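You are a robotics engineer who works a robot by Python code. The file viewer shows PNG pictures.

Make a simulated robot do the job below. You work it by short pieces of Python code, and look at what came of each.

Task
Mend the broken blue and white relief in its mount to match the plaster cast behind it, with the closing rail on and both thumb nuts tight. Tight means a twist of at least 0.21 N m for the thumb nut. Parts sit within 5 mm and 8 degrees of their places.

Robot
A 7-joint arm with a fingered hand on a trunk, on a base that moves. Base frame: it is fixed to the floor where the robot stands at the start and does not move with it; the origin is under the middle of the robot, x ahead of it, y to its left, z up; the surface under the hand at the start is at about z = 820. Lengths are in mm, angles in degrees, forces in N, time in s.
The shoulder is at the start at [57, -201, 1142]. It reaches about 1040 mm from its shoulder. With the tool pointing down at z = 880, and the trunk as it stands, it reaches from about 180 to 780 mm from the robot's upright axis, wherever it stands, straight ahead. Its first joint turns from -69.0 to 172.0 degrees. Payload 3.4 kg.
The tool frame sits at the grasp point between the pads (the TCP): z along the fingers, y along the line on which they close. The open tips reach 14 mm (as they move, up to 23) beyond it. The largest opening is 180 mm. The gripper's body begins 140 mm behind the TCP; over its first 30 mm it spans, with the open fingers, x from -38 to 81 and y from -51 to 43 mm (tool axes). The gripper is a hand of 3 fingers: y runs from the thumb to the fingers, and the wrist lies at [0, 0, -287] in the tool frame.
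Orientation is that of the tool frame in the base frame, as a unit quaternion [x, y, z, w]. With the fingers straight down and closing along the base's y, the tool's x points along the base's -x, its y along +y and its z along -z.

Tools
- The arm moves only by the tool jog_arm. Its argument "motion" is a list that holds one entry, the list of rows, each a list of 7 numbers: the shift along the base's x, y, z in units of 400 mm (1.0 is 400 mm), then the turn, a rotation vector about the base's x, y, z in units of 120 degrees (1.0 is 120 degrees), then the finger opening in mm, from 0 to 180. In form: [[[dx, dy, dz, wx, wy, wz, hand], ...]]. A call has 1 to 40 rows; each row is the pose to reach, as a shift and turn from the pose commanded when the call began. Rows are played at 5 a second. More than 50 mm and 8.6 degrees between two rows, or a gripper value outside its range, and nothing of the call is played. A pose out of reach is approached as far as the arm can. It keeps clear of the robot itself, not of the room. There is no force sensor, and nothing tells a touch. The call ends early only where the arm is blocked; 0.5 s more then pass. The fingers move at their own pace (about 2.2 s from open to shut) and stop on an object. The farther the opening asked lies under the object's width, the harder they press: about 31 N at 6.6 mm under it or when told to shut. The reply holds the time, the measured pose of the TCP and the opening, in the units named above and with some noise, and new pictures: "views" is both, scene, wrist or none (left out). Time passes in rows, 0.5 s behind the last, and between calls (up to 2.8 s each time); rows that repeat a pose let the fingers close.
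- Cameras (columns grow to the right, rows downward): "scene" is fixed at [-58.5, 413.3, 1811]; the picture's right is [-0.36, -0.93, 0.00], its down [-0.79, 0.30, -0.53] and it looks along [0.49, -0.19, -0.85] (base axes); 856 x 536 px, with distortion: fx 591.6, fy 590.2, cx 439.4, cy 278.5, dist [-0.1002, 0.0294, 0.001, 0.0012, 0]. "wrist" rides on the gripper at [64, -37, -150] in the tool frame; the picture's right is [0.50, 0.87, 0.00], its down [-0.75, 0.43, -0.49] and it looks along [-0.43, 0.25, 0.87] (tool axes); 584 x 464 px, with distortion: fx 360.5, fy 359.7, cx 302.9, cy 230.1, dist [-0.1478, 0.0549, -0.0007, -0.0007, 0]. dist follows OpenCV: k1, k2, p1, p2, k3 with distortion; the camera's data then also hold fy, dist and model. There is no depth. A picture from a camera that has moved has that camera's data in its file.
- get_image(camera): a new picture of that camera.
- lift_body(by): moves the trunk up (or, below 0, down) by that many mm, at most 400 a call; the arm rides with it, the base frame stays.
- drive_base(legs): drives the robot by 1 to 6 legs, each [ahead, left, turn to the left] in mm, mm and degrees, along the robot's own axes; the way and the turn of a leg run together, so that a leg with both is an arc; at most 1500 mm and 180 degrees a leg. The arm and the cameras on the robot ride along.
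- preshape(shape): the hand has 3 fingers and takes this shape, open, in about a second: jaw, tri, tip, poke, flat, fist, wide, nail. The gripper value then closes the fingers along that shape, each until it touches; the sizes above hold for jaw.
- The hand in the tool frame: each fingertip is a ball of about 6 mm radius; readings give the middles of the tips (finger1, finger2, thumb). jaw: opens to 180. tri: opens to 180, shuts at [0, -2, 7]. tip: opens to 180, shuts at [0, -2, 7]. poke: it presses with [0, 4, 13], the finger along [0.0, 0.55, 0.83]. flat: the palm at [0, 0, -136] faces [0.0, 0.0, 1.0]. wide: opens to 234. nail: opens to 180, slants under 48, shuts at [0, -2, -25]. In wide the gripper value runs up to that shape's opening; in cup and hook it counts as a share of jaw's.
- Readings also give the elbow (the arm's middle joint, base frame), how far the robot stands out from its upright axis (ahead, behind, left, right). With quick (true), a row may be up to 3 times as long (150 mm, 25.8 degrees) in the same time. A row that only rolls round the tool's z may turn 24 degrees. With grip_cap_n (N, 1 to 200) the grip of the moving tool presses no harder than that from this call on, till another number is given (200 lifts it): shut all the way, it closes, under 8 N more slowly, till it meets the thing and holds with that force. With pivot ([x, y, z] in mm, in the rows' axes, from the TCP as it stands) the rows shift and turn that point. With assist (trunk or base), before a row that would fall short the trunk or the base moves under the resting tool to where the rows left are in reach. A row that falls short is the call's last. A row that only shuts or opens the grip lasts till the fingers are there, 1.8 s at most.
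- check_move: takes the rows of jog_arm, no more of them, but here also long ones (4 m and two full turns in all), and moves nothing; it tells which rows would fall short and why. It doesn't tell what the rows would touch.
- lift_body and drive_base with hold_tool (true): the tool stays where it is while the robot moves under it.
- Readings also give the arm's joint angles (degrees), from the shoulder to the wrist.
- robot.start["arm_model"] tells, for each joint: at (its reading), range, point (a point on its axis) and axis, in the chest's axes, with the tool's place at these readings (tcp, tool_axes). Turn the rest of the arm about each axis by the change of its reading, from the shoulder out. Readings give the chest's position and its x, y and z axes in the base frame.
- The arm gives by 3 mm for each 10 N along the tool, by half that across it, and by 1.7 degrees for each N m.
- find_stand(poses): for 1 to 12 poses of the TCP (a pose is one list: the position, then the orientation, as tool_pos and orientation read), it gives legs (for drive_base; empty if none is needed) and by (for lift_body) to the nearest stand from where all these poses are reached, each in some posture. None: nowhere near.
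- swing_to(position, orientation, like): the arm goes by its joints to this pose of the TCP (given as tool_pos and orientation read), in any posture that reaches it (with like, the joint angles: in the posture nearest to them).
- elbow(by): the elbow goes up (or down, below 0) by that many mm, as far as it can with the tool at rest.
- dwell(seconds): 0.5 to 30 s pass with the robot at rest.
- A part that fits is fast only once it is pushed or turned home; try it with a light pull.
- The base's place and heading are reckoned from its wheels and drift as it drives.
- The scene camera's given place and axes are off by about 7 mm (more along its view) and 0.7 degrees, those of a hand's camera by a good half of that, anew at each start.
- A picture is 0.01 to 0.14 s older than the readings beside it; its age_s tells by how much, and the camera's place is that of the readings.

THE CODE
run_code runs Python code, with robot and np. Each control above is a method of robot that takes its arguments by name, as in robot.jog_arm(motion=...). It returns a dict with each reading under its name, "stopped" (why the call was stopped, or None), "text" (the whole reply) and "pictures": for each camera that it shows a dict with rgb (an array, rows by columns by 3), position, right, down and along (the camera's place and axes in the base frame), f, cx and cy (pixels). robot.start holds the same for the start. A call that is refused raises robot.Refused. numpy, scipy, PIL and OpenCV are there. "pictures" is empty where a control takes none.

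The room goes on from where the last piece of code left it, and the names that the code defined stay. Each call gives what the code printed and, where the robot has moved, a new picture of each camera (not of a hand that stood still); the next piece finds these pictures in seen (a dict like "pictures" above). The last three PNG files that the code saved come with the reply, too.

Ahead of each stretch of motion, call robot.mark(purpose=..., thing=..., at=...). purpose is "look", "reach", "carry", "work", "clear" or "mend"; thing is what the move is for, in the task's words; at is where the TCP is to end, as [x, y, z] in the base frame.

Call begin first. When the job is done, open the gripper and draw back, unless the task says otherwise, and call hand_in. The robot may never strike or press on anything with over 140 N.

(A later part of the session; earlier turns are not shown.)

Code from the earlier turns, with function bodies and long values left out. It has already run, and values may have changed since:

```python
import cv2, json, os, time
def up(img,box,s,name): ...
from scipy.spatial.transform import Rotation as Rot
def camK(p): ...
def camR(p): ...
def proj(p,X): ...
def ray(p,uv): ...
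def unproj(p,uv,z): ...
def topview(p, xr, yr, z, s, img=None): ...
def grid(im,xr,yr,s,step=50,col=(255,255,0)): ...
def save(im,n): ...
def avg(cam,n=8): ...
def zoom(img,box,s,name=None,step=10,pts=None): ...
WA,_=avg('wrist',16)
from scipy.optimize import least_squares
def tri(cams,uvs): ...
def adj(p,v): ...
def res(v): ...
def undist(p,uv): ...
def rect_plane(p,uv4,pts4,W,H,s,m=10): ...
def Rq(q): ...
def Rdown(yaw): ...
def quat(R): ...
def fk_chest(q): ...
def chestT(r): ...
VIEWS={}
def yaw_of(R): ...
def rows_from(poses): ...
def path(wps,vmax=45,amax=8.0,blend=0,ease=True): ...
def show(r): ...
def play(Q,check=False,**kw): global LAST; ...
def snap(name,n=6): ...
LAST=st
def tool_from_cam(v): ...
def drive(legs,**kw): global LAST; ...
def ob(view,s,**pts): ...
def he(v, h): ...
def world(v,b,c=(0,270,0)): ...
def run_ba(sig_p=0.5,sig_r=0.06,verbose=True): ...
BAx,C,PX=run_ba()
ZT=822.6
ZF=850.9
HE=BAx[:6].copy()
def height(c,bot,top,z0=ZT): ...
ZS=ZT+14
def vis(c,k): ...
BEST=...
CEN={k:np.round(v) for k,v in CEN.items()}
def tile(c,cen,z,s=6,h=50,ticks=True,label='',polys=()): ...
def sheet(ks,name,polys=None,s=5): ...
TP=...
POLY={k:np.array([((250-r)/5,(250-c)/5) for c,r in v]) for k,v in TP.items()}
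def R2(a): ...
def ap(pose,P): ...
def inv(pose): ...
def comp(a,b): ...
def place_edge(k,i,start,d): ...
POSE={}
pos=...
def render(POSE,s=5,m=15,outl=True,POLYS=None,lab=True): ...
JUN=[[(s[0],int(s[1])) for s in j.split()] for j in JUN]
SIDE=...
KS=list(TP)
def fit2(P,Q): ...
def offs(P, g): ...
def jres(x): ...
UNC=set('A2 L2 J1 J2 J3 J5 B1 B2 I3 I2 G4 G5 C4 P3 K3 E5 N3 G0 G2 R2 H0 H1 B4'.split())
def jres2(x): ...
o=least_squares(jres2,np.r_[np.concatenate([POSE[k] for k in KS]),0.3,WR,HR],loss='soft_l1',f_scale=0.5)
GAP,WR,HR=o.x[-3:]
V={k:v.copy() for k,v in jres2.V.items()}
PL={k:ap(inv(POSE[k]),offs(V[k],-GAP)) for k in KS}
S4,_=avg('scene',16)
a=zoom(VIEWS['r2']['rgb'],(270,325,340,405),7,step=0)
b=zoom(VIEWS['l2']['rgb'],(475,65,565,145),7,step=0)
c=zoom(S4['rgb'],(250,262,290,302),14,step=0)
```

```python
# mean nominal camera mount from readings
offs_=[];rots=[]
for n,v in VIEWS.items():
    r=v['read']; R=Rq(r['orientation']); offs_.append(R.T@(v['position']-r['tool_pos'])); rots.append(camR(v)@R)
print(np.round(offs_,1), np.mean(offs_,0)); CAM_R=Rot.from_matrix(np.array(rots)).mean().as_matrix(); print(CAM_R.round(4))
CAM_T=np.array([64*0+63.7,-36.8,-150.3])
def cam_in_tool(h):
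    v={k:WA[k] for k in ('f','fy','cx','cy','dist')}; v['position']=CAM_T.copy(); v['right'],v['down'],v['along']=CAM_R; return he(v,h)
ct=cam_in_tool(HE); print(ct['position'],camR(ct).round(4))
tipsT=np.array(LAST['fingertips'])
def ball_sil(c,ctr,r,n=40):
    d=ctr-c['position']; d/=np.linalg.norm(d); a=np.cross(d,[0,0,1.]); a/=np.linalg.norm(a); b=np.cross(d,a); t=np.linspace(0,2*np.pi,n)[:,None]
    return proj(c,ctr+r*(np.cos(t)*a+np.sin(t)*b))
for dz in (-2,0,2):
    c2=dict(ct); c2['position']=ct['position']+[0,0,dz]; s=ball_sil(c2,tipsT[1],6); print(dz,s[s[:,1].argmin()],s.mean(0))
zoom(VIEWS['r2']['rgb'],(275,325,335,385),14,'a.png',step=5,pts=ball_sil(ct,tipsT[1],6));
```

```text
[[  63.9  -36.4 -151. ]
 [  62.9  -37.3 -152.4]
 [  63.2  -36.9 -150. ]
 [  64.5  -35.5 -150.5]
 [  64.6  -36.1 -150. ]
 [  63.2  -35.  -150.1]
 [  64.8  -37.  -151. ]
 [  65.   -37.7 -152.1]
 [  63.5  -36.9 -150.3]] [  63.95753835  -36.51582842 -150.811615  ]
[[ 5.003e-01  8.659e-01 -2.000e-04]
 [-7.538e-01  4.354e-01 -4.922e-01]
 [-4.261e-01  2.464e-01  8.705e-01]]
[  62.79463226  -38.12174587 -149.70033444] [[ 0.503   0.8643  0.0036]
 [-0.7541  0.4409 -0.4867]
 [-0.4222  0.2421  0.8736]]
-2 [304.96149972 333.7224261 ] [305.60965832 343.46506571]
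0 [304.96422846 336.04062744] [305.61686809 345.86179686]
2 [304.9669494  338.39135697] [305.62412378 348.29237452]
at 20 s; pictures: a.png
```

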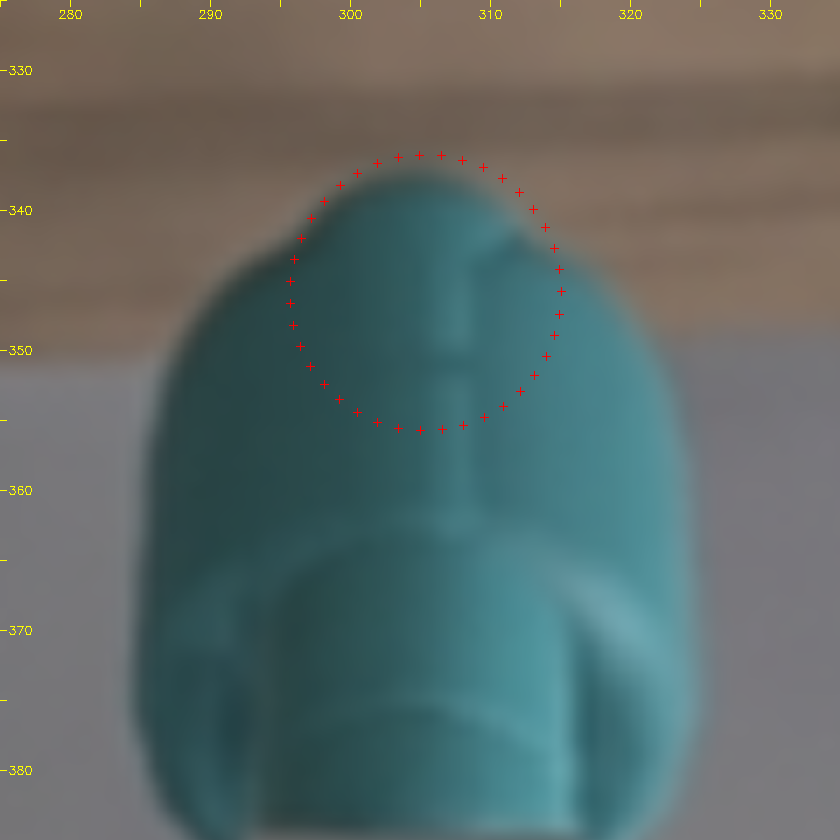

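```python
MOUNT=np.array([477.2,246.4,4.83])
MI=inv(MOUNT)
for k in ('inL','inR','oFL','oFR','eLi','eLo','eRo','studL','studR','mFL','mFR','mNL','mNR'): print(k,ap(MI,PX[k][:2]).round(1))
def centroid(P):
    x,y=P.T; x2,y2=np.roll(x,-1),np.roll(y,-1); a=x*y2-x2*y; return np.array([((x+x2)*a).sum(),((y+y2)*a).sum()])/(3*a.sum())
COM={k:centroid(PL[k]) for k in KS}
TGT={}
for k in KS:
    c=ap(POSE[k],COM[k]); TGT[k]=POSE[k]+np.r_[-0.3+c[0]*(1.0/HR),-0.4+c[1]*(1.8/WR),0]
def pdist(P,X):
    """signed distance of points X to convex polygon P, nearest point"""
    X=np.asarray(X,float); A=P; B=np.roll(P,-1,0); E=B-A
    t=np.clip(((X[...,None,:]-A)*E).sum(-1)/(E*E).sum(-1),0,1); N=A+t[...,None]*E
    d=np.linalg.norm(X[...,None,:]-N,axis=-1); i=d.argmin(-1)
    cr=E[:,0]*(X[...,None,1]-A[:,1])-E[:,1]*(X[...,None,0]-A[:,0]); ins=(cr>0).all(-1)|(cr<0).all(-1)
    return np.where(ins,-1,1)*d.min(-1),np.take_along_axis(N,i[...,None,None],-2)[...,0,:]
def sat(P,Q):
    best=-1e9
    for A,B in ((P,Q),(Q,P)):
        E=np.roll(A,-1,0)-A; n=np.c_[E[:,1],-E[:,0]]/np.linalg.norm(E,axis=1)[:,None]
        if n[0]@(A[0]-A.mean(0))<0: n=-n
        best=max(best,((B@n.T).min(0)-(A*n).sum(1)).max())
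    return best
def box(x0,x1,y0,y1): return np.array([[x0,y0],[x1,y0],[x1,y1],[x0,y1]],float)
FIX=[box(-169,18,0,18),box(-169,18,-269,-251),box(0,18,-269,18),box(-189,-182,23,29),box(-189,-182,-280,-274)]
def dirs(psi): a=np.radians(psi+np.array([150,30,270])); return np.c_[np.cos(a),np.sin(a)]   # finger1, finger2, thumb for hand yaw psi
def touch_r(P,c,D,rb=6):
    lo=np.zeros(len(D)); hi=np.full(len(D),90.)
    for _ in range(16):
        m=(lo+hi)/2; d,_n=pdist(P,c+D*m[:,None]); lo=np.where(d<rb,m,lo); hi=np.where(d<rb,hi,m)
    return (lo+hi)/2
def grasps(P,step=3):
    out=[]; com=centroid(P)
    for psi in np.arange(0,120,step):
        D=dirs(psi); c=com.copy()
        for it in range(40):
            r=touch_r(P,c,D); e=((r-r.mean())[:,None]*D).sum(0)*0.5; c=c+e
            if np.linalg.norm(e)<0.03: break
        if np.ptp(r)>0.5: continue
        T=c+D*r[:,None]; d,N=pdist(P,T); n=(T-N)/6; al=np.degrees(np.arccos(np.clip((n*D).sum(1)/np.linalg.norm(n,axis=1),-1,1)))
        vm=np.linalg.norm(N[:,None]-P[None],axis=-1).min()
        out.append(dict(psi=float(psi),c=c,r=r.mean(),al=al.max(),vm=vm,off=np.linalg.norm(c-com)))
    return out
GR={k:grasps(PL[k]) for k in KS}
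for k in KS:
    g=sorted([a for a in GR[k] if a['vm']>3],key=lambda a:a['al'])
    print(k,[(int(a['psi']),round(a['r']),round(a['al']),round(a['vm']),round(a['off'])) for a in g[:7]])
```

```text
inL [0. 0.]
inR [-1.00e-01 -2.51e+02]
oFL [18.6 17.7]
oFR [  18.6 -268.7]
eLi [-1.69e+02  1.00e-01]
eLo [-169.4   17.4]
eRo [-168.4 -269.1]
studL [-185.6   26.1]
studR [-184.6 -277.5]
mFL [23.6 52.8]
mFR [  24.6 -305. ]
mNL [-210.1   52.6]
mNR [-208.  -304.4]
A [(57, 25, 29, 4, 1), (54, 25, 32, 4, 1), (51, 26, 35, 3, 1)]
B [(27, 28, 20, 4, 1), (105, 28, 22, 8, 1), (108, 28, 22, 7, 0), (30, 28, 23, 4, 1), (102, 28, 25, 6, 2), (111, 28, 25, 5, 1), (60, 28, 26, 5, 1)]
C [(105, 29, 5, 9, 2), (102, 29, 6, 11, 2), (108, 29, 8, 8, 2), (99, 29, 9, 12, 2), (111, 30, 11, 6, 2), (96, 30, 12, 14, 2), (114, 30, 14, 5, 2)]
D [(63, 34, 25, 6, 1), (66, 34, 25, 8, 1), (60, 34, 28, 5, 1), (69, 34, 28, 9, 2), (57, 35, 31, 4, 2), (72, 35, 31, 10, 3), (75, 35, 34, 10, 3)]
E [(78, 32, 5, 4, 3), (75, 32, 8, 6, 3), (72, 32, 11, 8, 2), (69, 32, 14, 9, 2), (18, 32, 14, 8, 2), (15, 32, 14, 5, 2), (66, 33, 17, 8, 2)]
F [(15, 36, 15, 4, 3), (18, 36, 17, 5, 3), (21, 36, 20, 7, 3), (24, 36, 23, 8, 3), (27, 36, 26, 10, 3), (93, 37, 28, 4, 3), (30, 37, 29, 8, 3)]
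G [(27, 34, 14, 4, 4), (24, 34, 15, 6, 3), (21, 34, 18, 7, 3), (18, 35, 21, 5, 3), (63, 33, 24, 3, 1), (66, 33, 27, 4, 1), (96, 35, 32, 4, 5)]
H [(111, 30, 20, 4, 9), (24, 28, 25, 13, 4), (21, 28, 26, 11, 4), (27, 28, 28, 13, 3), (18, 28, 29, 9, 5), (30, 28, 31, 12, 3), (15, 28, 32, 7, 6)]
I [(57, 34, 29, 16, 6), (54, 34, 31, 18, 5), (60, 34, 32, 13, 6), (51, 34, 34, 15, 5), (63, 35, 35, 10, 8), (0, 37, 35, 4, 6), (48, 35, 37, 12, 5)]
J [(66, 30, 6, 10, 2), (12, 30, 7, 8, 2), (69, 30, 9, 9, 2), (63, 30, 9, 10, 2), (9, 30, 10, 10, 2), (15, 30, 10, 7, 1), (72, 30, 12, 7, 2)]
K [(93, 28, 20, 4, 7), (90, 28, 23, 6, 7), (87, 29, 26, 8, 6), (21, 30, 28, 3, 7), (114, 28, 28, 5, 5), (84, 29, 29, 8, 6), (117, 28, 30, 8, 5)]
L [(78, 29, 7, 4, 4), (75, 29, 10, 5, 5), (72, 29, 13, 4, 5), (42, 30, 31, 6, 4), (105, 29, 32, 5, 2), (45, 30, 34, 3, 4), (39, 30, 34, 8, 3)]
M [(75, 23, 14, 10, 3), (78, 23, 17, 8, 4), (72, 23, 17, 11, 3), (81, 23, 20, 7, 4), (69, 23, 20, 13, 3), (84, 23, 23, 6, 4), (66, 23, 23, 14, 3)]
N [(9, 34, 24, 4, 5), (6, 35, 27, 4, 5), (39, 34, 29, 4, 1), (42, 34, 32, 5, 1), (96, 36, 34, 3, 2), (99, 36, 35, 7, 2), (45, 34, 35, 3, 2)]
O [(108, 35, 16, 4, 4), (105, 36, 19, 6, 3), (21, 33, 19, 10, 2), (18, 33, 21, 10, 1), (102, 36, 22, 7, 3), (24, 34, 22, 9, 2), (60, 37, 23, 8, 3)]
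P [(0, 27, 28, 19, 9), (3, 27, 29, 21, 8), (117, 27, 31, 16, 10), (6, 27, 32, 20, 8), (114, 27, 34, 14, 11), (9, 27, 35, 18, 7), (111, 27, 37, 12, 12)]
Q [(27, 31, 15, 12, 6), (30, 31, 17, 14, 6), (24, 31, 18, 10, 7), (33, 31, 20, 16, 6), (21, 31, 21, 8, 7), (36, 31, 23, 18, 6), (18, 32, 24, 6, 7)]
R [(51, 28, 14, 5, 2), (48, 28, 14, 6, 2), (54, 28, 17, 4, 2), (45, 28, 17, 5, 2), (42, 28, 20, 3, 3), (84, 28, 22, 3, 1), (87, 28, 25, 4, 2)]
at 20 s; pictures: none, as the robot has not moved
```

```python
ORDER=list('AIFGMNJPHELQRBCDOK')
def obst(k,cur=None):
    cur=cur or {}
    return FIX+[ap(cur.get(j,TGT[j]),PL[j]) for j in ORDER[:ORDER.index(k)]]
def clear_pts(OB,X): return np.min([pdist(o,X)[0] for o in OB],0)
def push_cands(P,com,u,OB):
    # P, com in mount frame at the final pose; u push direction
    n=len(P); pts=[]
    for i in range(n):
        a,b=P[i],P[(i+1)%n]; L=np.linalg.norm(b-a); e=(b-a)/L; nn=np.array([e[1],-e[0]]); nn=nn if nn@(a-com)>0 else -nn
        if -nn@u<0.35 or L<11: continue
        for t in np.linspace(4.5,L-4.5,max(int((L-9)/2),1)+1): pts.append(np.r_[a+e*t,-nn,min(t,L-t)])
    if len(pts)<2: return []
    pts=np.array(pts); out=[]; v=np.array([-u[1],u[0]]); lat=(pts[:,:2]-com)@v
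    for a in pts[lat>4]:
        for b in pts[lat<-4]:
            Ta,Tb=a[:2]-6*a[2:4],b[:2]-6*b[2:4]; s=np.linalg.norm(Ta-Tb); r=s/np.sqrt(3)
            if not 13<r<36: continue
            e=(Ta-Tb)/s; m=np.array([e[1],-e[0]]); m=m if m@u>0 else -m
            if m@u<0.8: continue
            c=(Ta+Tb)/2-m*r/2
            worst=0; ec=(a[:2]-b[:2]); Lc=np.linalg.norm(ec); ec=ec/Lc; nc=np.array([ec[1],-ec[0]])
            for da,dl in ((10,0),(-10,0),(0,5),(0,-5)):
                F=R2(da)@u; pt=com+v*dl-b[:2]; Mo=pt[0]*F[1]-pt[1]*F[0]
                fa_n=Mo/(Lc*(ec[0]*nc[1]-ec[1]*nc[0])); t=np.linspace(-1.5,1.5,61)[:,None]
                fa=fa_n*nc+t*ec; fb=F-fa
                an=np.maximum(np.arccos(np.clip(fa@a[2:4]/(np.linalg.norm(fa,axis=1)+1e-9),-1,1)),np.arccos(np.clip(fb@b[2:4]/(np.linalg.norm(fb,axis=1)+1e-9),-1,1)))
                worst=max(worst,np.degrees(an.min()))
            out.append(dict(c=c,r=r,m=np.degrees(np.arctan2(m[1],m[0])),mu=worst,vm=min(a[4],b[4]),arm=min((a[:2]-com)@v,-(b[:2]-com)@v),T=np.array([Ta,Tb])))
    for o in out: o['cost']=max(o['mu'],10)*1.0+max(0,8-o['vm'])*1.5+max(0,16-o['arm'])*1.2
    out.sort(key=lambda o:o['cost']); good=[]
    for o in out:
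        D=dirs(o['m']-90); X=o['c']+D*(o['r']+6)
        X=np.concatenate([X-u*d for d in (0,10,20,30,45)])
        if clear_pts(OB,X).min()>13.5:
            good.append(o)
            if len(good)>=25: break
    return good
def pick_obst(k):
    OB=[ap(np.r_[CEN[j],0],PL[j]) for j in ORDER[ORDER.index(k)+1:]]+[ap(MOUNT,box(-210,24.5,-305,53))]
    OB+=[box(PX[n][0]-14,PX[n][0]+14,PX[n][1]-14,PX[n][1]+14) for n in ('nutL','nutR')]
    OB+=[ap(np.r_[PX['holeL'][:2],-106.13],box(-22,325.5,-16,16))]
    return OB
def plan(k,cur=None,tgt=None,gr=None,phis=range(100,261,10)):
    T=TGT[k] if tgt is None else tgt; P=ap(T,PL[k]); com=ap(T,COM[k]); OB=obst(k,cur); POB=pick_obst(k); res=[]
    gs=gr or [g for g in GR[k] if g['vm']>3 and g['al']<36]
    for g in gs:
        if 'pc' not in g: g['pc']=min(clear_pts(POB,CEN[k]+g['c']+dirs(g['psi'])*(g['r']+6+x)).min()-12 for x in (0,6))
    gs=[g for g in gs if g['pc']>1.5]
    for phi in phis:
        w=np.array([np.cos(np.radians(phi)),np.sin(np.radians(phi))]); u=-w
        c0=np.array([sat(P,o) for o in OB]); c5=np.array([sat(P+w*10,o) for o in OB])
        if min(sat(P+w*d,o) for d in (3,10,20,40) for o in OB)<min(0.0,c0.min())-0.01: continue
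        pcs=None
        for g in gs:
            ctr=ap(T,g['c']); X=np.concatenate([ctr+dirs(g['psi']+T[2])*(g['r']+6+x) for x in (0,4)])
            for d in range(10,70,2):
                if clear_pts(OB,X+w*d).min()>14 and min(sat(P+w*d,o) for o in OB)>2.5: break
            else: continue
            if (com+w*d)[0]<-198: continue
            if pcs is None: pcs=push_cands(P,com,u,OB)
            for p in pcs:
                dy=(p['m']-90-g['psi']-T[2]+60)%120-60
                near=c5[c0<1.5]
                cost=max(g['al'],12)*1.5+max(0,7-g['vm'])*3+d*0.6+p['cost']+abs(dy)*0.12+max(0,3-(near.min() if len(near) else 3))*4
                res.append(dict(cost=cost,g=g,phi=phi,d=d,p=p,dy=dy))
    res.sort(key=lambda a:a['cost']); return res
def draw_plan(k,a,s=2.0,cur=None):
    im=np.full((int(300*s),int(330*s),3),240,np.uint8); f=lambda X:np.round((np.array([35,40])-np.asarray(X))[...,::-1]*s).astype(np.int32)
    for o in obst(k,cur): cv2.fillPoly(im,[f(o)],(170,170,200)); cv2.polylines(im,[f(o)],True,(0,0,0),1)
    T=TGT[k]; P=ap(T,PL[k]); w=R2(a['phi'])[:,0]*a['d']; g=a['g']; p=a['p']
    cv2.polylines(im,[f(P)],True,(0,150,0),1); cv2.polylines(im,[f(P+w)],True,(255,0,0),2)
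    for D in dirs(g['psi']+T[2]):
        c=ap(T,g['c'])+w; cv2.circle(im,tuple(f(c+D*g['r'])),int(6*s),(255,0,0),1); cv2.circle(im,tuple(f(c+D*(g['r']+6))),int(12*s),(255,120,120),1)
    for D in dirs(p['m']-90):
        cv2.circle(im,tuple(f(p['c']+D*p['r'])),int(6*s),(0,150,0),-1); cv2.circle(im,tuple(f(p['c']+D*(p['r']+6))),int(12*s),(0,150,0),1)
    cv2.putText(im,f"{k} al{g['al']:.0f} vm{g['vm']:.0f} phi{a['phi']} d{a['d']} mu{p['mu']:.0f} r{p['r']:.0f} dy{a['dy']:.0f}",(5,im.shape[0]-8),0,0.6,(0,0,0),1)
    return im
t0=time.time(); PLAN={}
for k in ORDER:
    r=plan(k)
    if r: PLAN[k]=r[0]; a=r[0]; print(k,round(a['cost']),'al',round(a['g']['al']),'pc',round(a['g']['pc']),'phi',a['phi'],'d',a['d'],'mu',round(a['p']['mu']),'arm',round(a['p']['arm']),round(time.time()-t0))
    else: print(k,'none')
ims=[draw_plan(k,PLAN[k],s=1.6) if k in PLAN else np.zeros((480,528,3),np.uint8) for k in ORDER]
save(np.vstack([np.hstack(ims[i:i+3]) for i in (0,3,6)]),'a.png'); save(np.vstack([np.hstack(ims[i:i+3]) for i in (9,12,15)]),'b.png')
```

```text
A 110 al 29 pc 28 phi 230 d 38 mu 19 arm 8 0
I 79 al 29 pc 44 phi 110 d 32 mu 10 arm 20 1
F none
G 56 al 18 pc 110 phi 160 d 30 mu 8 arm 17 2
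M 68 al 14 pc 2 phi 230 d 46 mu 14 arm 12 3
N 83 al 24 pc 58 phi 150 d 34 mu 10 arm 20 3
J 52 al 12 pc 64 phi 150 d 40 mu 8 arm 18 5
P 128 al 28 pc 76 phi 140 d 54 mu 36 arm 10 6
H 89 al 26 pc 64 phi 160 d 46 mu 14 arm 10 7
E 51 al 14 pc 40 phi 160 d 32 mu 9 arm 17 9
L none
Q 79 al 15 pc 62 phi 190 d 40 mu 18 arm 16 10
R 67 al 14 pc 12 phi 170 d 32 mu 14 arm 14 12
B 90 al 22 pc 35 phi 190 d 46 mu 17 arm 10 13
C 62 al 12 pc 46 phi 180 d 50 mu 12 arm 15 16
D 70 al 25 pc 88 phi 240 d 34 mu 10 arm 17 17
O 95 al 19 pc 109 phi 200 d 54 mu 27 arm 14 18
K 83 al 26 pc 72 phi 180 d 38 mu 11 arm 13 20
at 20 s; pictures: a.png, b.png
```

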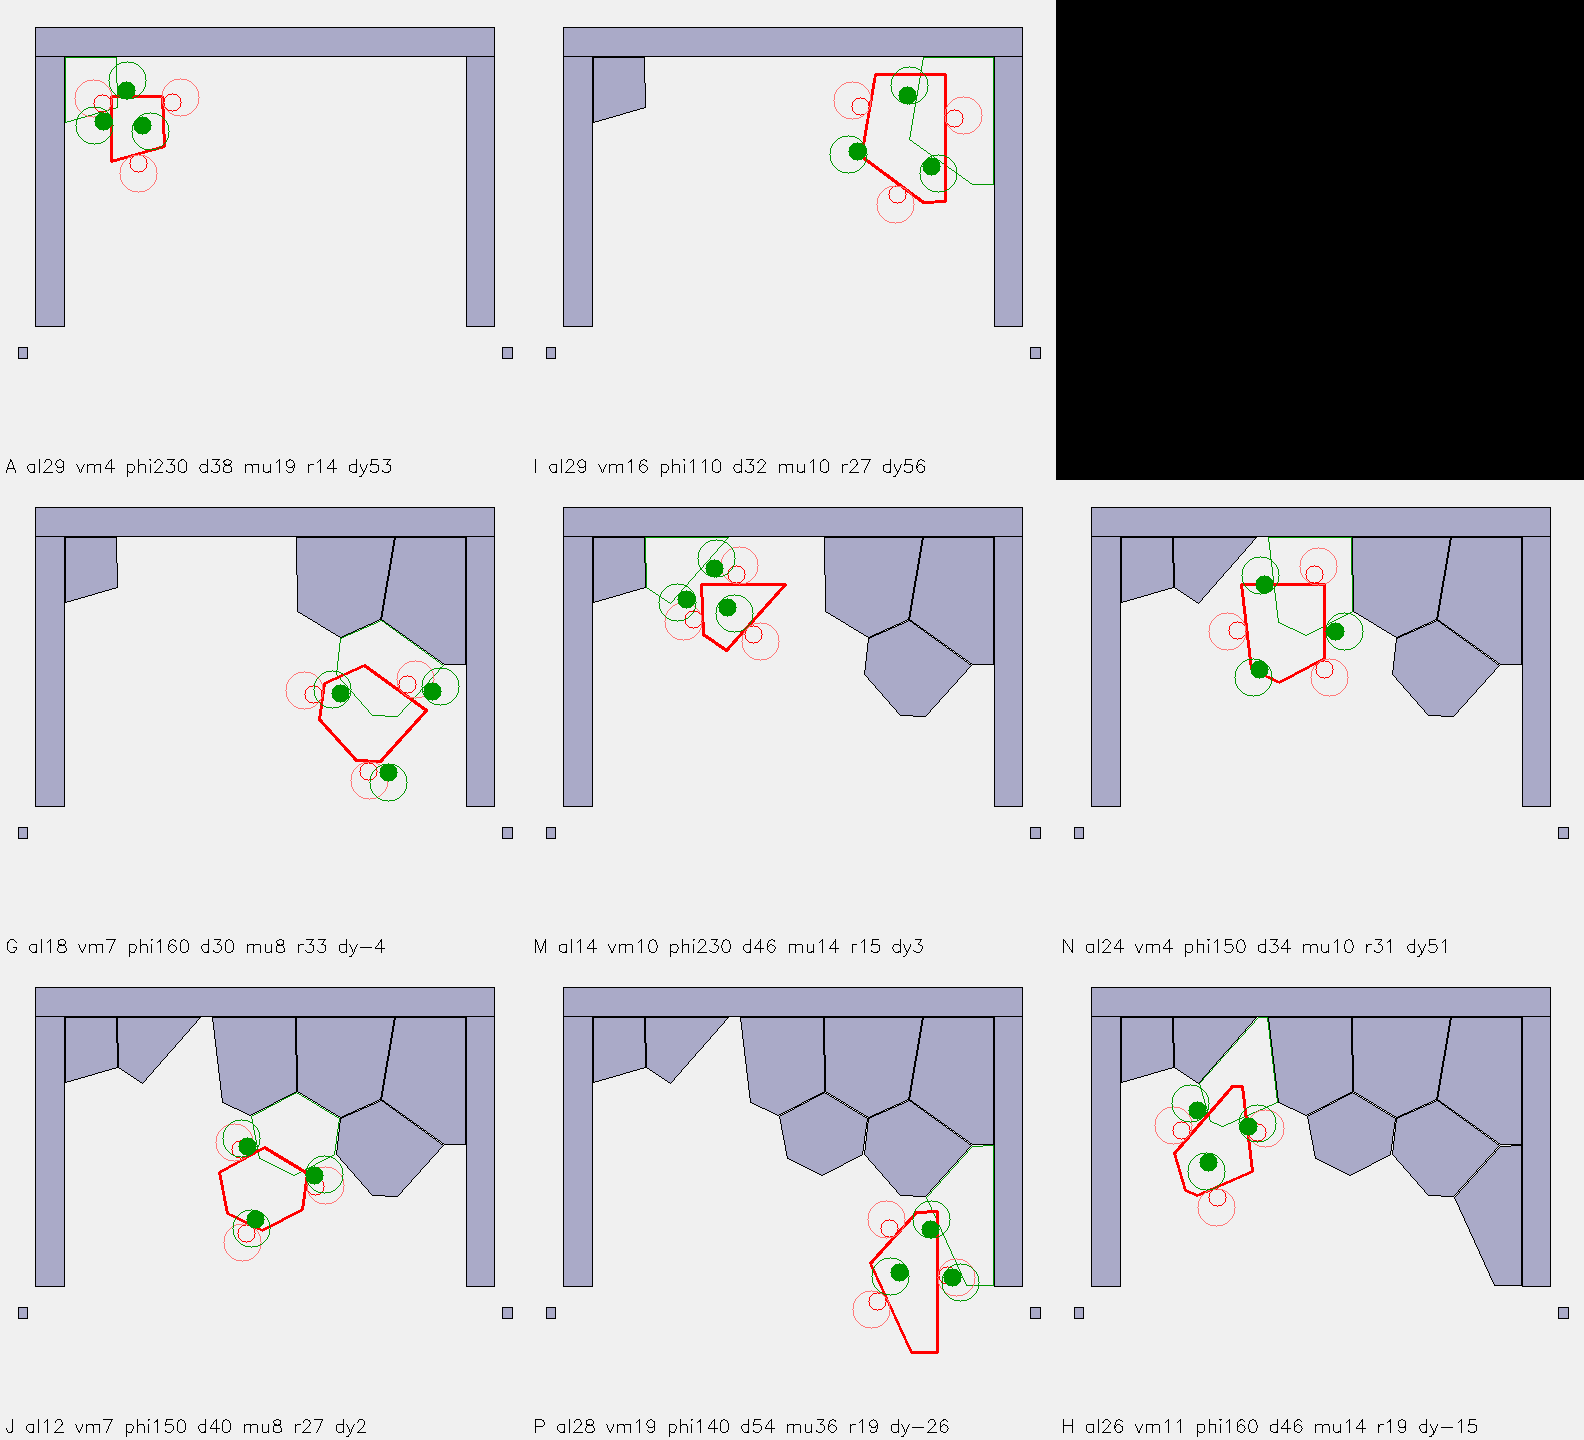

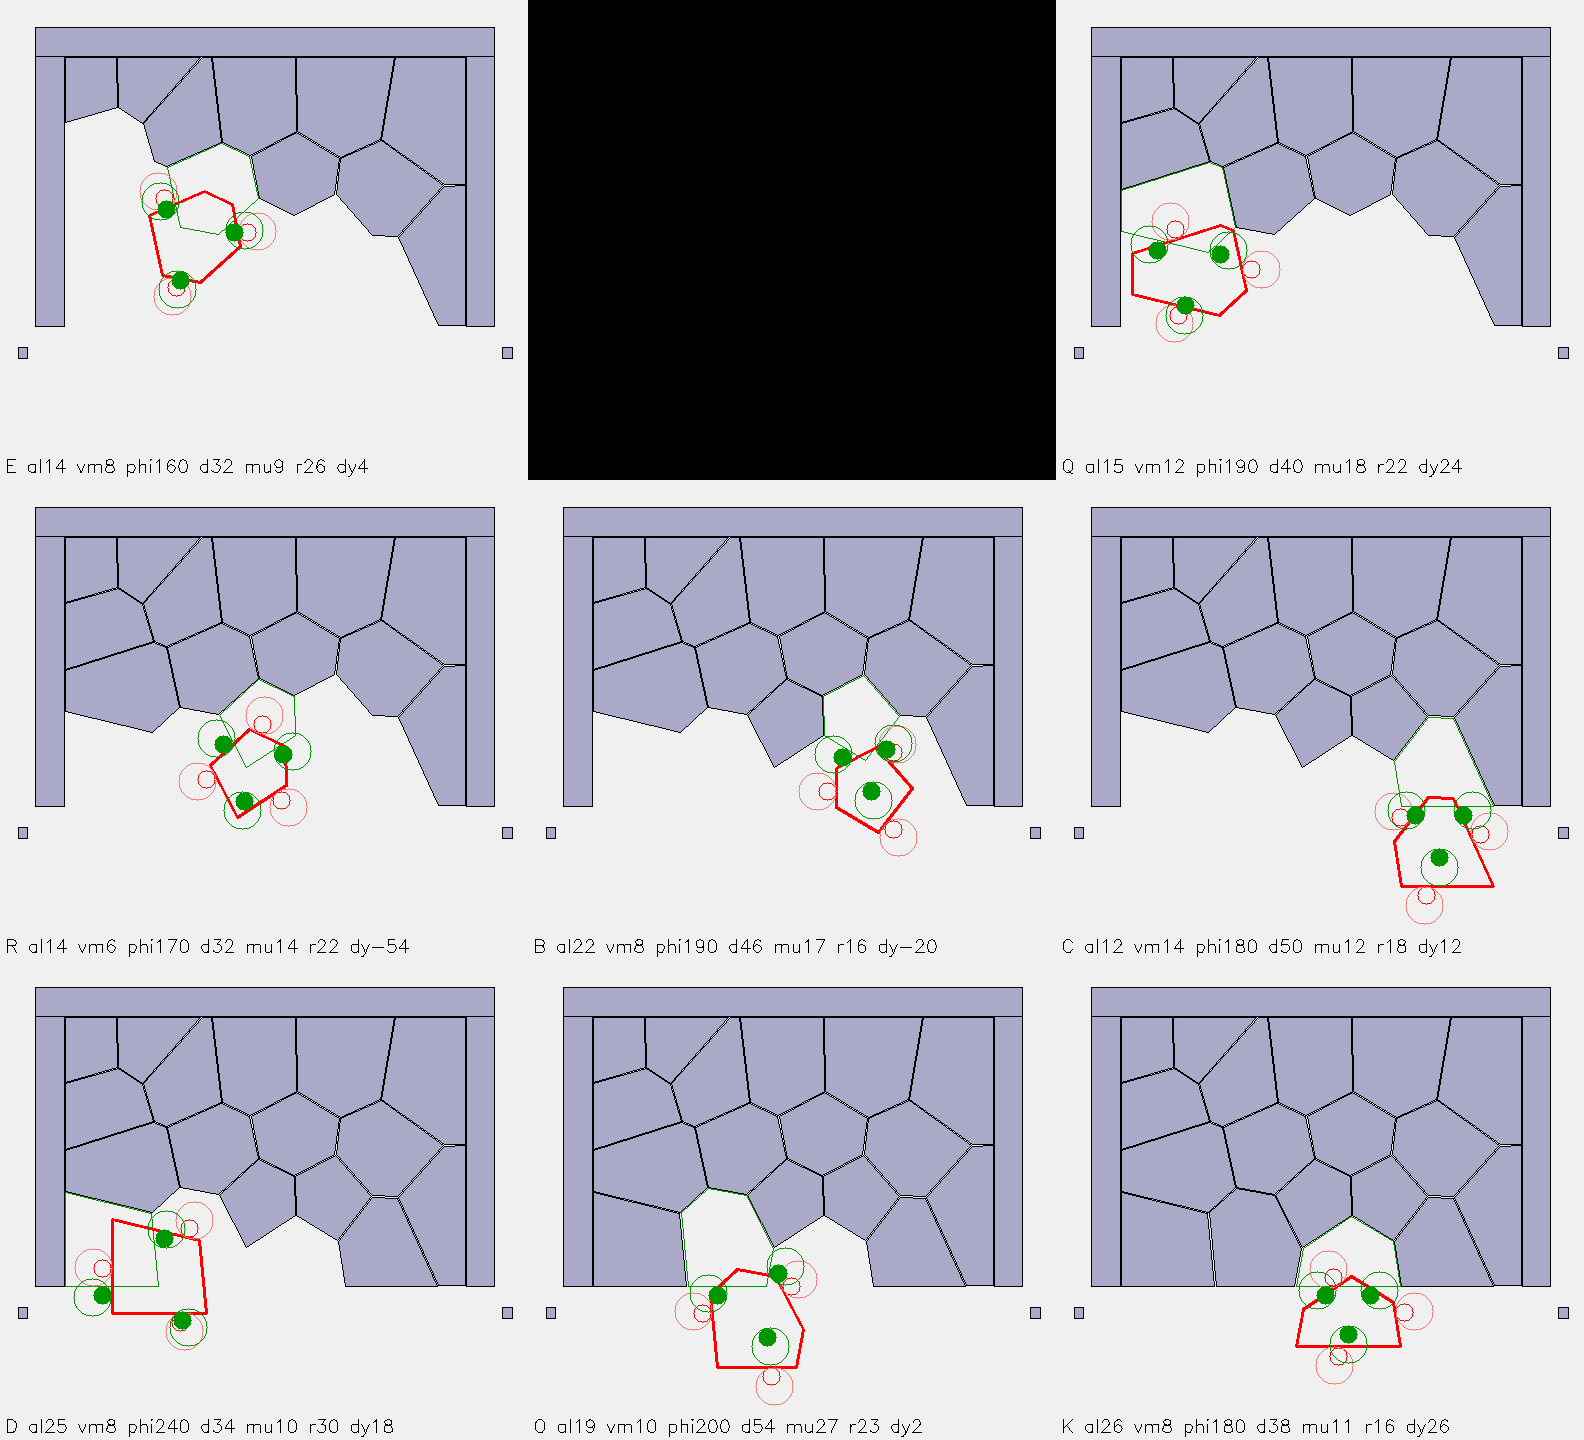

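```python
from scipy.ndimage import map_coordinates, gaussian_filter
from scipy.optimize import minimize
ZR=ZF+8.8
def xform(c,d):
    o=dict(c); Rz=Rot.from_euler('z',d[2],degrees=True).as_matrix()
    o['position']=Rz@c['position']+np.r_[d[:2],d[3] if len(d)>3 else 0]; o['right'],o['down'],o['along']=camR(c)@Rz.T; return o
def finger_mask(img,dil=7):
    f=cv2.GaussianBlur(img.astype(np.float32),(0,0),1); R_,G_,B_=f[...,0],f[...,1],f[...,2]
    m=((G_-R_)/(G_+R_+1)>0.09)&((B_-G_)/(B_+G_+1)<0.07)
    m=cv2.morphologyEx(m.astype(np.uint8),cv2.MORPH_OPEN,np.ones((5,5),np.uint8))
    m=cv2.morphologyEx(m,cv2.MORPH_CLOSE,cv2.getStructuringElement(cv2.MORPH_ELLIPSE,(21,21)))
    return cv2.dilate(m,cv2.getStructuringElement(cv2.MORPH_ELLIPSE,(2*dil+1,2*dil+1)))>0
MG=dict(w=251.,rw=17.8,L=169.,fw=18.4,x0=24.,x1=-209.3,m=53.3)
def mount_edges(G=None):
    G=G or MG; w,rw,L,fw,x0,x1,m=[G[k] for k in ('w','rw','L','fw','x0','x1','m')]
    E=[((0,0),(0,-w),(-1,0),ZR,ZF),((0,0),(-L,0),(0,-1),ZR,ZF),((0,-w),(-L,-w),(0,1),ZR,ZF),
       ((fw,rw),(fw,-w-rw),(1,0),ZR,ZF),((fw,rw),(-L,rw),(0,1),ZR,ZF),((fw,-w-rw),(-L,-w-rw),(0,-1),ZR,ZF),
       ((-L,0),(-L,rw),(-1,0),ZR,ZF),((-L,-w),(-L,-w-rw),(-1,0),ZR,ZF),
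       ((x0,m),(x0,-w-m),(1,0),ZF,ZT),((x1,m),(x1,-w-m),(-1,0),ZF,ZT),((x0,m),(x1,m),(0,1),ZF,ZT),((x0,-w-m),(x1,-w-m),(0,-1),ZF,ZT)]
    return E
def edge_samples(camxy,G=None):
    S=[]
    for e,(a,b,n,zt,zb) in enumerate(mount_edges(G)):
        a,b,n=np.array(a,float),np.array(b,float),np.array(n,float); N=[80,56,56,90,60,60,10,10,60,60,40,40][e]
        t=np.linspace(0.04,0.96,N)[:,None]; P=a+(b-a)*t
        S.append(np.c_[P,np.full(N,zt),np.tile(n,(N,1)),np.full(N,2*e)])
        if (camxy-a)@n>25: S.append(np.c_[P,np.full(N,zb),np.tile(n,(N,1)),np.full(N,2*e+1)])
    return np.vstack(S)
PLACED={}
def occl_mask(c,Mp,extra=()):
    m=finger_mask(c['rgb']).astype(np.uint8)
    for k,p,z in [(k,comp(Mp,p),ZF) for k,p in PLACED.items()]+list(extra):
        P=ap(p,offs(PL[k],2.5)); X=np.vstack([np.c_[P,np.full(len(P),z+h)] for h in (0,20)])
        if ((X-c['position'])@c['along']).min()<30: continue
        cv2.fillConvexPoly(m,cv2.convexHull(np.clip(proj(c,X),-2000,2000).astype(np.int32)),1)
    return m>0
def edge_score(c,Mp,S,Lg,dz=0):
    X=np.c_[ap(Mp,S[:,:2]),S[:,2]+dz]; n=np.c_[S[:,3:5]@R2(Mp[2]).T,np.zeros(len(S))]
    u=proj(c,X); d=proj(c,X+n)-u; t=proj(c,X+np.c_[-n[:,1],n[:,0],n[:,2]])-u; t/=np.linalg.norm(t,axis=1)[:,None]; d=np.c_[-t[:,1],t[:,0]]
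    g=map_coordinates(Lg,(u+0.7*d)[:,::-1].T,order=1,mode='nearest')-map_coordinates(Lg,(u-0.7*d)[:,::-1].T,order=1,mode='nearest')
    return np.sqrt(np.abs(g)+0.004)
def mount_prep(c,Mp,extra=()):
    S=edge_samples(ap(inv(Mp),c['position'][:2])); X=np.c_[ap(Mp,S[:,:2]),S[:,2]]; u=proj(c,X); H,W=c['rgb'].shape[:2]; d=X-c['position']
    ok=(u[:,0]>6)&(u[:,0]<W-6)&(u[:,1]>6)&(u[:,1]<H-6)&(d@c['along']>0.6*np.linalg.norm(d,axis=1))
    m=occl_mask(c,Mp,extra); ui=np.clip(np.round(u).astype(int),0,[W-1,H-1]); ok&=~m[ui[:,1],ui[:,0]]
    return ok,S
def logim(c,s): return gaussian_filter(np.log(c['rgb'].astype(float).mean(-1)+15),s)
def loc_mount(c,Mp0,rng=4,extra=(),prior=(3,0.6)):
    """c: camera in reported frame; returns mount pose in that frame"""
    ok,S=mount_prep(c,Mp0,extra); S=S[ok]; ctr=S[:,:2].mean(0); cw=ap(Mp0,ctr)
    def pose(v): th=Mp0[2]+v[2]; return np.r_[cw+v[:2]-R2(th)@ctr,th]
    L1=logim(c,1.2); L0=logim(c,0.5)
    f=lambda v,Lg:-edge_score(c,pose(v),S,Lg).sum()+0.1*((v[0]**2+v[1]**2)/prior[0]**2+v[2]**2/prior[1]**2)
    g=[(f(np.array([x,y,t]),L1),x,y,t) for x in np.arange(-rng,rng+.1,1) for y in np.arange(-rng,rng+.1,1) for t in ((-0.5,0,0.5) if rng>2 else (0,))]
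    v=np.array(min(g)[1:])
    for Lg in (L1,L0): v=minimize(f,v,args=(Lg,),method='Nelder-Mead',options=dict(initial_simplex=v+np.vstack([np.zeros(3),np.diag([.5,.5,.2])]),xatol=0.01,fatol=1e-3)).x
    loc_mount.S=S; loc_mount.v=v
    return pose(v)
for n in ('w0','r3','m1','l1'):
    p=loc_mount(C[n],MOUNT); print(n,p.round(2),loc_mount.v.round(2),len(loc_mount.S))
# joint refinement of pose and dimensions
prep={n:(mount_prep(C[n],MOUNT)[0],logim(C[n],0.6)) for n in ('w0','r3','m1','l1','r1')}
gk=list(MG)
def fj(x):
    G=dict(zip(gk,x[3:])); return -sum(edge_score(C[n],x[:3],edge_samples(ap(MI,C[n]['position'][:2]),G)[ok],Lg).sum() for n,(ok,Lg) in prep.items())
o=minimize(fj,np.r_[MOUNT,list(MG.values())],method='Powell',bounds=[(v-d,v+d) for v,d in zip(np.r_[MOUNT,list(MG.values())],[1.5,1.5,.4]+[1.5]*7)]); print(o.x.round(2),o.fun,fj(np.r_[MOUNT,list(MG.values())]))
```

```text
w0 [478.22 245.81   5.  ] [ 1.41 -0.67  0.17] 620
r3 [479.77 246.28   4.82] [ 2.53 -0.11 -0.01] 504
m1 [477.89 246.55   4.97] [0.96 0.04 0.14] 708
l1 [476.97 246.45   4.84] [-0.23  0.04  0.01] 216
[ 478.55  246.55    4.94  251.24   17.81  170.37   19.9    24.15 -209.36
   54.08] -925.0830008486184 -754.8992627873307
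at 20 s; pictures: none, as the robot has not moved
```

```python
def mview(c,Mp,z,xr,yr,s,gain=1.0):
    X,Y=np.meshgrid(xr[1]-np.arange(int((xr[1]-xr[0])*s))/s,yr[1]-np.arange(int((yr[1]-yr[0])*s))/s,indexing='ij')
    Wd=np.concatenate([ap(Mp,np.stack([X,Y],-1)),np.full(X.shape+(1,),z)],-1)
    uv=proj(c,Wd).astype(np.float32); d=Wd-c['position']; uv[d@c['along']<0.5*np.linalg.norm(d,axis=-1)]=-100
    return np.clip(cv2.remap(c['rgb'],uv[...,0],uv[...,1],cv2.INTER_CUBIC)*gain,0,255).astype(np.uint8)
def mdraw(im,P,xr,yr,s,col,closed=True,dash=False):
    q=np.c_[(yr[1]-P[:,1])*s,(xr[1]-P[:,0])*s]
    if dash:
        for a,b in zip(q,np.roll(q,-1,0)) if closed else zip(q[:-1],q[1:]):
            n=max(int(np.linalg.norm(b-a)/12),1)
            for t in np.linspace(0,1,n+1): cv2.circle(im,tuple(np.round((a+(b-a)*t)*16).astype(int)),12,col,-1,cv2.LINE_AA,4)
    else: cv2.polylines(im,[np.round(q*16).astype(np.int32)],closed,col,1,cv2.LINE_AA,4)
out=[]
for n in ('m1','w0','r3'):
    row=[]
    for xr,yr in (((-25,30),(-25,30)),((-25,30),(-281,-226)),((-200,-145),(-20,35)),((-200,-145),(-286,-231))):
        im=mview(C[n],MOUNT,ZR,xr,yr,6,1.6)
        for a,b,_,zt,_2 in mount_edges()[:8]: mdraw(im,np.array([a,b],float),xr,yr,6,(0,255,0),False,True)
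        row.append(im)
    out.append(np.hstack(row))
save(np.vstack(out),'a.png')
```

```text
at 20 s; pictures: a.png
```

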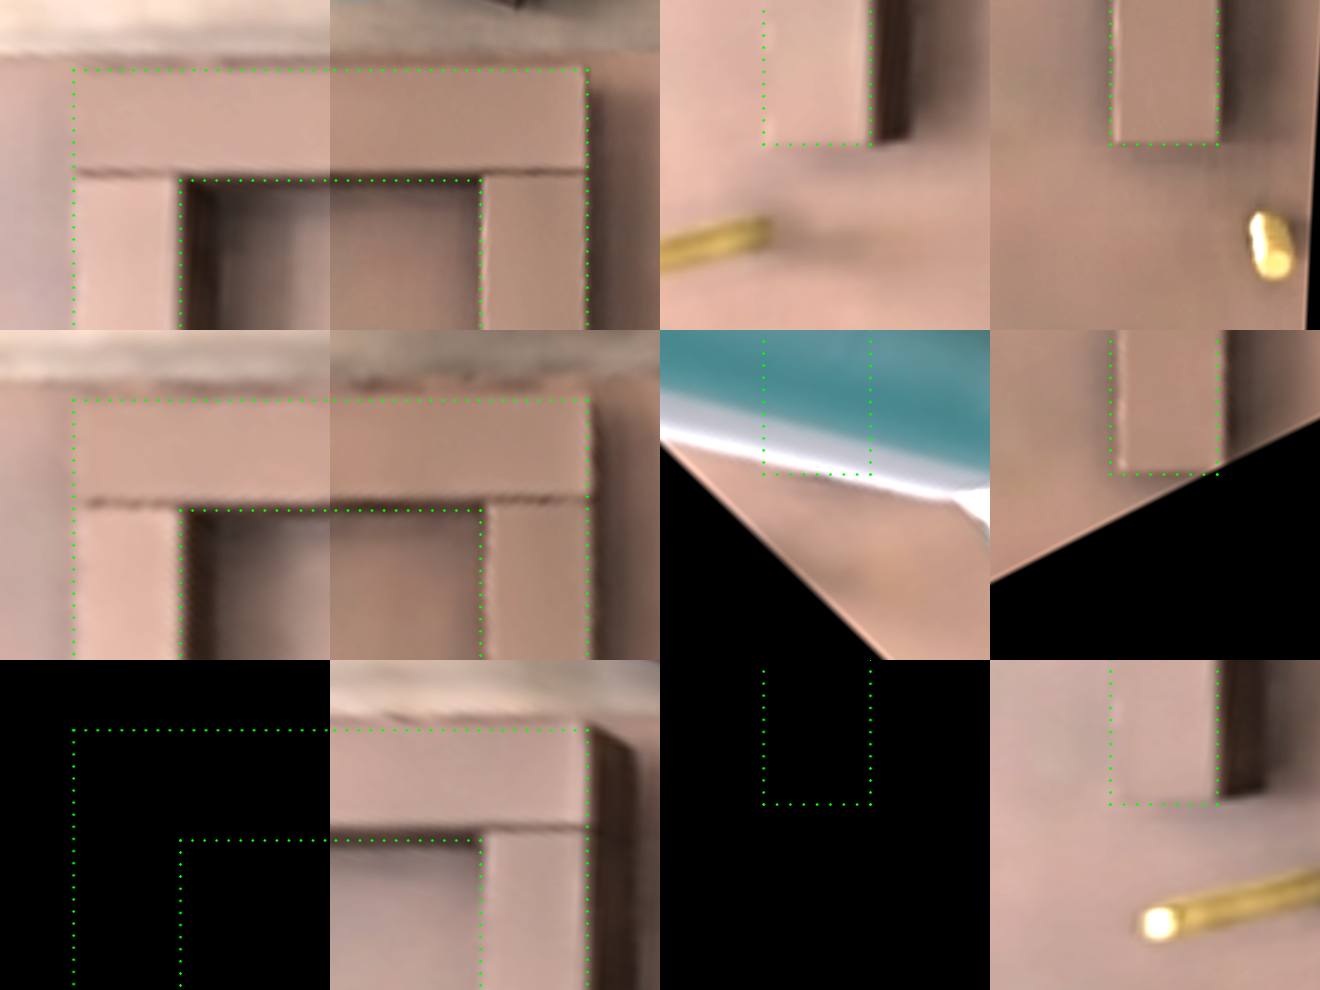

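```python
MOUNT=np.array([478.4,246.5,4.94]); MG.update(w=251.2,L=170.3,fw=17.8,x0=23.8,x1=-209.6,m=53.8); MI=inv(MOUNT)
for n in ('w0','r3','m1','l1'):
    p=loc_mount(C[n],MOUNT,rng=2); print(n,loc_mount.v.round(2))
STUD=np.array([ap(MI,PX['studL'][:2]),ap(MI,PX['studR'][:2])]); print(STUD)
for k in KS:
    c=ap(POSE[k],COM[k]); TGT[k]=POSE[k]+np.r_[-0.3+c[0]*(1.9/HR),-0.3+c[1]*(2.2/WR),0]
FIX=[box(-170.3,18,0,18),box(-170.3,18,-269,-251.2),box(0,18,-269,18),box(-190,-183,23,29),box(-190,-183,-280,-274)]
ORDER=list('AIFPGMNJHLEQRBCDOK')
def blue(img):
    f=img.astype(np.float32); return np.clip(((f[...,2]-f[...,1])/(f[...,2]+f[...,1]+10)-0.025)/0.085,0,1)
TS=3.0; TH=60
_a=(np.arange(int(2*TH*TS))/TS-TH); TG=np.stack(np.meshgrid(_a,_a,indexing='ij'),-1)
def samp(c,img,pose,z,P,cval=0):
    X=np.concatenate([ap(pose,P),np.full(P.shape[:-1]+(1,),z)],-1); u=proj(c,X)
    return map_coordinates(img,[u[...,1],u[...,0]],order=1,cval=cval)
def make_tpl(k,c,pose,z):
    d=pdist(PL[k],TG)[0]; b=samp(c,blue(c['rgb']),pose,z,TG); v=samp(c,finger_mask(c['rgb'],3).astype(np.float32),pose,z,TG,1)<0.1
    return dict(b=b*(d<2.5),v=v|(d>2.5),d=d)
TPL={k:make_tpl(k,C[BEST[k][0]],np.r_[CEN[k],0],ZS) for k in KS}
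def loc_shard(k,c,pose0,z,others=(),rng=3,rrng=6,tpl=None):
    T=tpl or TPL[k]; sel=(T['d']<3.5)&T['v']; sel[1::2]=False; sel[:,1::2]=False; P=TG[sel]; dd=T['d'][sel]
    B=blue(c['rgb']); bad=finger_mask(c['rgb'],2).astype(np.float32); cm=COM[k]
    def pose(v,p0): th=p0[2]+v[2]; return np.r_[ap(p0,cm)+v[:2]-R2(th)@cm,th]
    def valid(p):
        ok=samp(c,bad,p,z,P,1)<0.1; Wp=ap(p,P)
        for o in others: ok&=~((pdist(o,Wp)[0]<1.0)&(dd>-0.8))
        return ok
    p0=np.array(pose0,float); ok=valid(p0)
    for s,first in ((1.2,True),(0.5,False)):
        Bs=gaussian_filter(B,s*1.8); tb=gaussian_filter(T['b'],s*TS*0.8)[sel][ok]; Q=P[ok]
        f=lambda v:samp(c,Bs,pose(v,p0),z,Q)-tb
        v=np.zeros(3)
        if first and rng>1:
            v=np.array(min((np.sum(f(np.array([x,y,t]))**2),x,y,t) for x in np.arange(-rng,rng+.1,1.5) for y in np.arange(-rng,rng+.1,1.5) for t in np.arange(-rrng,rrng+.1,3))[1:])
        o=least_squares(lambda v:f(v-10),v+10,loss='soft_l1',f_scale=0.2,diff_step=0.005); p0=pose(o.x-10,p0); ok=valid(p0)
    loc_shard.rms=np.sqrt(np.mean(o.fun**2))
    return p0
def dpose(k,a,b): return np.r_[ap(a,COM[k])-ap(b,COM[k]),(a[2]-b[2]+180)%360-180].round(2)
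for k in KS:
    for n in BEST[k][1:]:
        if n[0]!='S' and vis(C[n],k)[0]:
            p=loc_shard(k,C[n],np.r_[CEN[k]+[1,-1],2],ZS); print(k,n,round(vis(C[n],k)[2]),dpose(k,p,np.r_[CEN[k],0]),round(loc_shard.rms,2))
for k in ORDER:
    for g in GR[k]: g.pop('pc',None)
    r=plan(k)
    if r: PLAN[k]=r[0]; a=r[0]; print(k,round(a['cost']),'al',round(a['g']['al']),'pc',round(a['g']['pc']),'phi',a['phi'],'d',a['d'],'mu',round(a['p']['mu']),'arm',round(a['p']['arm']))
    else: print(k,'none',[(g['psi'],round(g['al']),round(g['vm']),round(g.get('pc',99))) for g in GR[k] if g['al']<45])
```

```text
w0 [ 0.16 -0.47  0.08]
r3 [ 1.11  0.3  -0.13]
m1 [-0.14  0.17  0.  ]
l1 [-0.44  0.06 -0.12]
[[-186.78062994   26.43459803]
 [-186.2928797  -277.09410218]]
A l3 53 [ 1.37  0.36 -0.03] 0.14
B l3 43 [ 1.02  0.31 -1.21] 0.1
C l3 41 [ 1.01  0.28 -0.09] 0.09
D l3 34 [ 1.04  0.45 -0.15] 0.12
E l2 38 [ 1.65 -0.61 -1.48] 0.16
E l1 34 [ 0.48  0.82 -1.61] 0.13
G l3 42 [-1.76  0.22  1.03] 0.09
H l1 30 [-0.54  1.34 -0.06] 0.09
I l1 42 [-0.54  1.59 -0.13] 0.16
J r1 55 [ 1.65 -0.4  -0.13] 0.12
K r1 49 [ 1.95 -0.68  0.07] 0.14
K w0 49 [ 1.77 -1.87 -0.15] 0.17
L w0 34 [ 0.47 -1.58 -0.08] 0.12
M w0 27 [ 0.56 -1.45 -0.34] 0.14
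M r3 46 [ 0.67  0.7  -0.23] 0.16
N r2 16 [-0.78  0.4  -0.69] 0.14
O r3 30 [0.4  0.98 0.32] 0.07
A 110 al 29 pc 28 phi 230 d 38 mu 19 arm 8
I 79 al 29 pc 44 phi 110 d 32 mu 10 arm 20
F none [(0.0, 22, 0, 99), (3.0, 19, 0, 99), (6.0, 17, 0, 99), (9.0, 21, 1, 99), (12.0, 18, 2, 99), (15.0, 15, 4, -11), (18.0, 17, 5, -11), (21.0, 20, 7, -11), (24.0, 23, 8, -11), (27.0, 26, 10, -11), (30.0, 29, 8, -10), (33.0, 32, 6, -10), (36.0, 35, 4, -10), (39.0, 38, 2, 99), (42.0, 41, 0, 99), (45.0, 24, 0, 99), (48.0, 26, 0, 99), (51.0, 29, 0, 99), (54.0, 37, 0, 99), (57.0, 35, 0, 99), (60.0, 38, 0, 99), (63.0, 41, 2, 99), (66.0, 26, 0, 99), (69.0, 23, 0, 99), (72.0, 20, 0, 99), (75.0, 31, 0, 99), (78.0, 43, 1, 99), (81.0, 40, 3, 99), (84.0, 37, 5, 99), (87.0, 34, 7, -6), (90.0, 31, 6, -7), (93.0, 28, 4, -7), (96.0, 25, 3, 99), (99.0, 22, 2, 99), (102.0, 19, 0, 99), (105.0, 16, 0, 99), (108.0, 16, 0, 99), (111.0, 19, 0, 99), (114.0, 22, 0, 99), (117.0, 25, 0, 99)]
P 82 al 28 pc 51 phi 100 d 30 mu 14 arm 15
G 77 al 18 pc 110 phi 130 d 30 mu 12 arm 12
M 68 al 14 pc 2 phi 230 d 46 mu 14 arm 12
N 83 al 24 pc 58 phi 150 d 34 mu 10 arm 20
J 51 al 12 pc 64 phi 140 d 38 mu 10 arm 16
H 89 al 26 pc 64 phi 160 d 46 mu 14 arm 10
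L none [(30.0, 43, 9, 99), (33.0, 40, 11, 99), (36.0, 37, 10, 99), (39.0, 34, 8, 42), (42.0, 31, 6, 43), (45.0, 34, 3, 43), (48.0, 37, 1, 99), (51.0, 40, 0, 99), (54.0, 43, 0, 99), (57.0, 25, 0, 99), (60.0, 22, 0, 99), (63.0, 19, 0, 99), (66.0, 19, 0, 99), (69.0, 16, 2, 99), (72.0, 13, 4, 58), (75.0, 10, 5, 60), (78.0, 7, 4, 59), (81.0, 8, 3, 99), (84.0, 11, 2, 99), (87.0, 14, 0, 99), (90.0, 17, 0, 99), (93.0, 20, 0, 99), (96.0, 24, 0, 99), (99.0, 32, 1, 99), (102.0, 29, 3, 99), (105.0, 32, 5, 48), (108.0, 35, 7, 47), (111.0, 38, 9, 99), (114.0, 41, 10, 99), (117.0, 44, 7, 99)]
E 51 al 14 pc 40 phi 160 d 32 mu 9 arm 17
Q 78 al 15 pc 62 phi 190 d 40 mu 18 arm 16
R 67 al 14 pc 12 phi 170 d 32 mu 14 arm 14
B 90 al 22 pc 35 phi 190 d 46 mu 17 arm 10
C 62 al 12 pc 46 phi 180 d 50 mu 12 arm 15
D 70 al 25 pc 88 phi 240 d 34 mu 10 arm 17
O 94 al 19 pc 108 phi 200 d 54 mu 27 arm 14
K 82 al 26 pc 72 phi 180 d 38 mu 11 arm 13
at 20 s; pictures: none, as the robot has not moved
```

```python
from scipy.ndimage import shift as ndshift
def parallax(c,pose,z,k):
    d=ap(pose,COM[k])-c['position'][:2]; return R2(-pose[2])@d/(c['position'][2]-z)
def shadow(T,p,H=7,back=3.0):
    L=np.linalg.norm(p)
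    if L<0.1: return np.zeros_like(T['v'])
    e=p/L; wh=((T['b']<0.5)&(T['d']<-0.7)&T['v']).astype(np.float32); ws=gaussian_filter(wh,2); gx,gy=np.gradient(ws); gn=np.hypot(gx,gy)
    far=(gn>0.08)&(-(gx*e[0]+gy*e[1])/(gn+1e-9)>0.35)&(gaussian_filter(T['b'],2)>0.2)
    m=np.zeros_like(far)
    for t in np.arange(-back,H*L*0.6+1,0.5): m|=np.roll(far,tuple(np.round(e*t*TS).astype(int)),(0,1))
    return m
def make_tpl(k,c,pose,z):
    d=pdist(PL[k],TG)[0]; b=samp(c,blue(c['rgb']),pose,z,TG); v=samp(c,finger_mask(c['rgb'],3).astype(np.float32),pose,z,TG,1)<0.1
    return dict(b=b*(d<2.5),v=v|(d>2.5),d=d,p=parallax(c,pose,z,k))
TPL={k:make_tpl(k,C[BEST[k][0]],np.r_[CEN[k],0],ZS) for k in KS}
_loc0=loc_shard
def loc_shard2(k,c,pose0,z,others=(),rng=3,rrng=6):
    T=TPL[k]; p=_loc0(k,c,pose0,z,others,rng,rrng); loc_shard2.first=p
    T2=dict(T); pb=parallax(c,p,z,k)
    if np.linalg.norm(pb-T['p'])<0.08: return p
    T2['v']=T['v']&~shadow(T,T['p'])&~shadow(T,pb)
    return _loc0(k,c,p,z,others,0,0,tpl=T2)
rows=[]
for k in KS:
    for n in BEST[k][1:]:
        if n[0]!='S' and vis(C[n],k)[0]:
            p0=np.r_[CEN[k],0]; p=loc_shard2(k,C[n],p0,ZS); dp=parallax(C[n],p0,ZS,k)-TPL[k]['p']; e=dpose(k,p,p0); rows.append((dp,e[:2])); print(k,n,dp.round(2),e)
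A_=np.concatenate([r[0] for r in rows]); b_=np.concatenate([r[1] for r in rows]); print('dz',A_@b_/(A_@A_), 'rms after',np.std(b_-A_*(A_@b_/(A_@A_))))
```

```text
A l3 [0.39 0.18] [ 1.22  0.29 -0.28]
B l3 [0.4  0.19] [ 0.95  0.29 -1.08]
C l3 [0.4 0.2] [ 0.96  0.24 -0.26]
D l3 [0.41 0.19] [ 0.98  0.38 -0.3 ]
E l2 [ 0.71 -0.13] [ 0.42  0.05 -1.  ]
E l1 [0.35 0.35] [ 0.35  0.77 -1.14]
G l3 [-0.7   0.11] [-1.36  0.81 -1.33]
H l1 [-0.21  0.48] [-0.56  1.26 -0.1 ]
I l1 [-0.19  0.41] [-0.42  1.39 -0.17]
J r1 [ 0.62 -0.  ] [ 1.23 -0.59 -0.07]
K r1 [ 0.65 -0.05] [ 1.7  -0.67  0.28]
K w0 [ 0.62 -0.5 ] [ 1.51 -1.75  0.15]
L w0 [ 0.12 -0.51] [ 0.29 -1.38 -0.42]
M w0 [ 0.18 -0.5 ] [ 0.64 -1.34  0.2 ]
M r3 [0.35 0.38] [ 0.65  0.59 -0.55]
N r2 [-0.7 -0. ] [-0.96  0.36  0.08]
O r3 [0.34 0.34] [0.31 0.98 0.15]
dz 2.131646920412778 rms after 0.36515897087671534
at 20 s; pictures: none, as the robot has not moved
```

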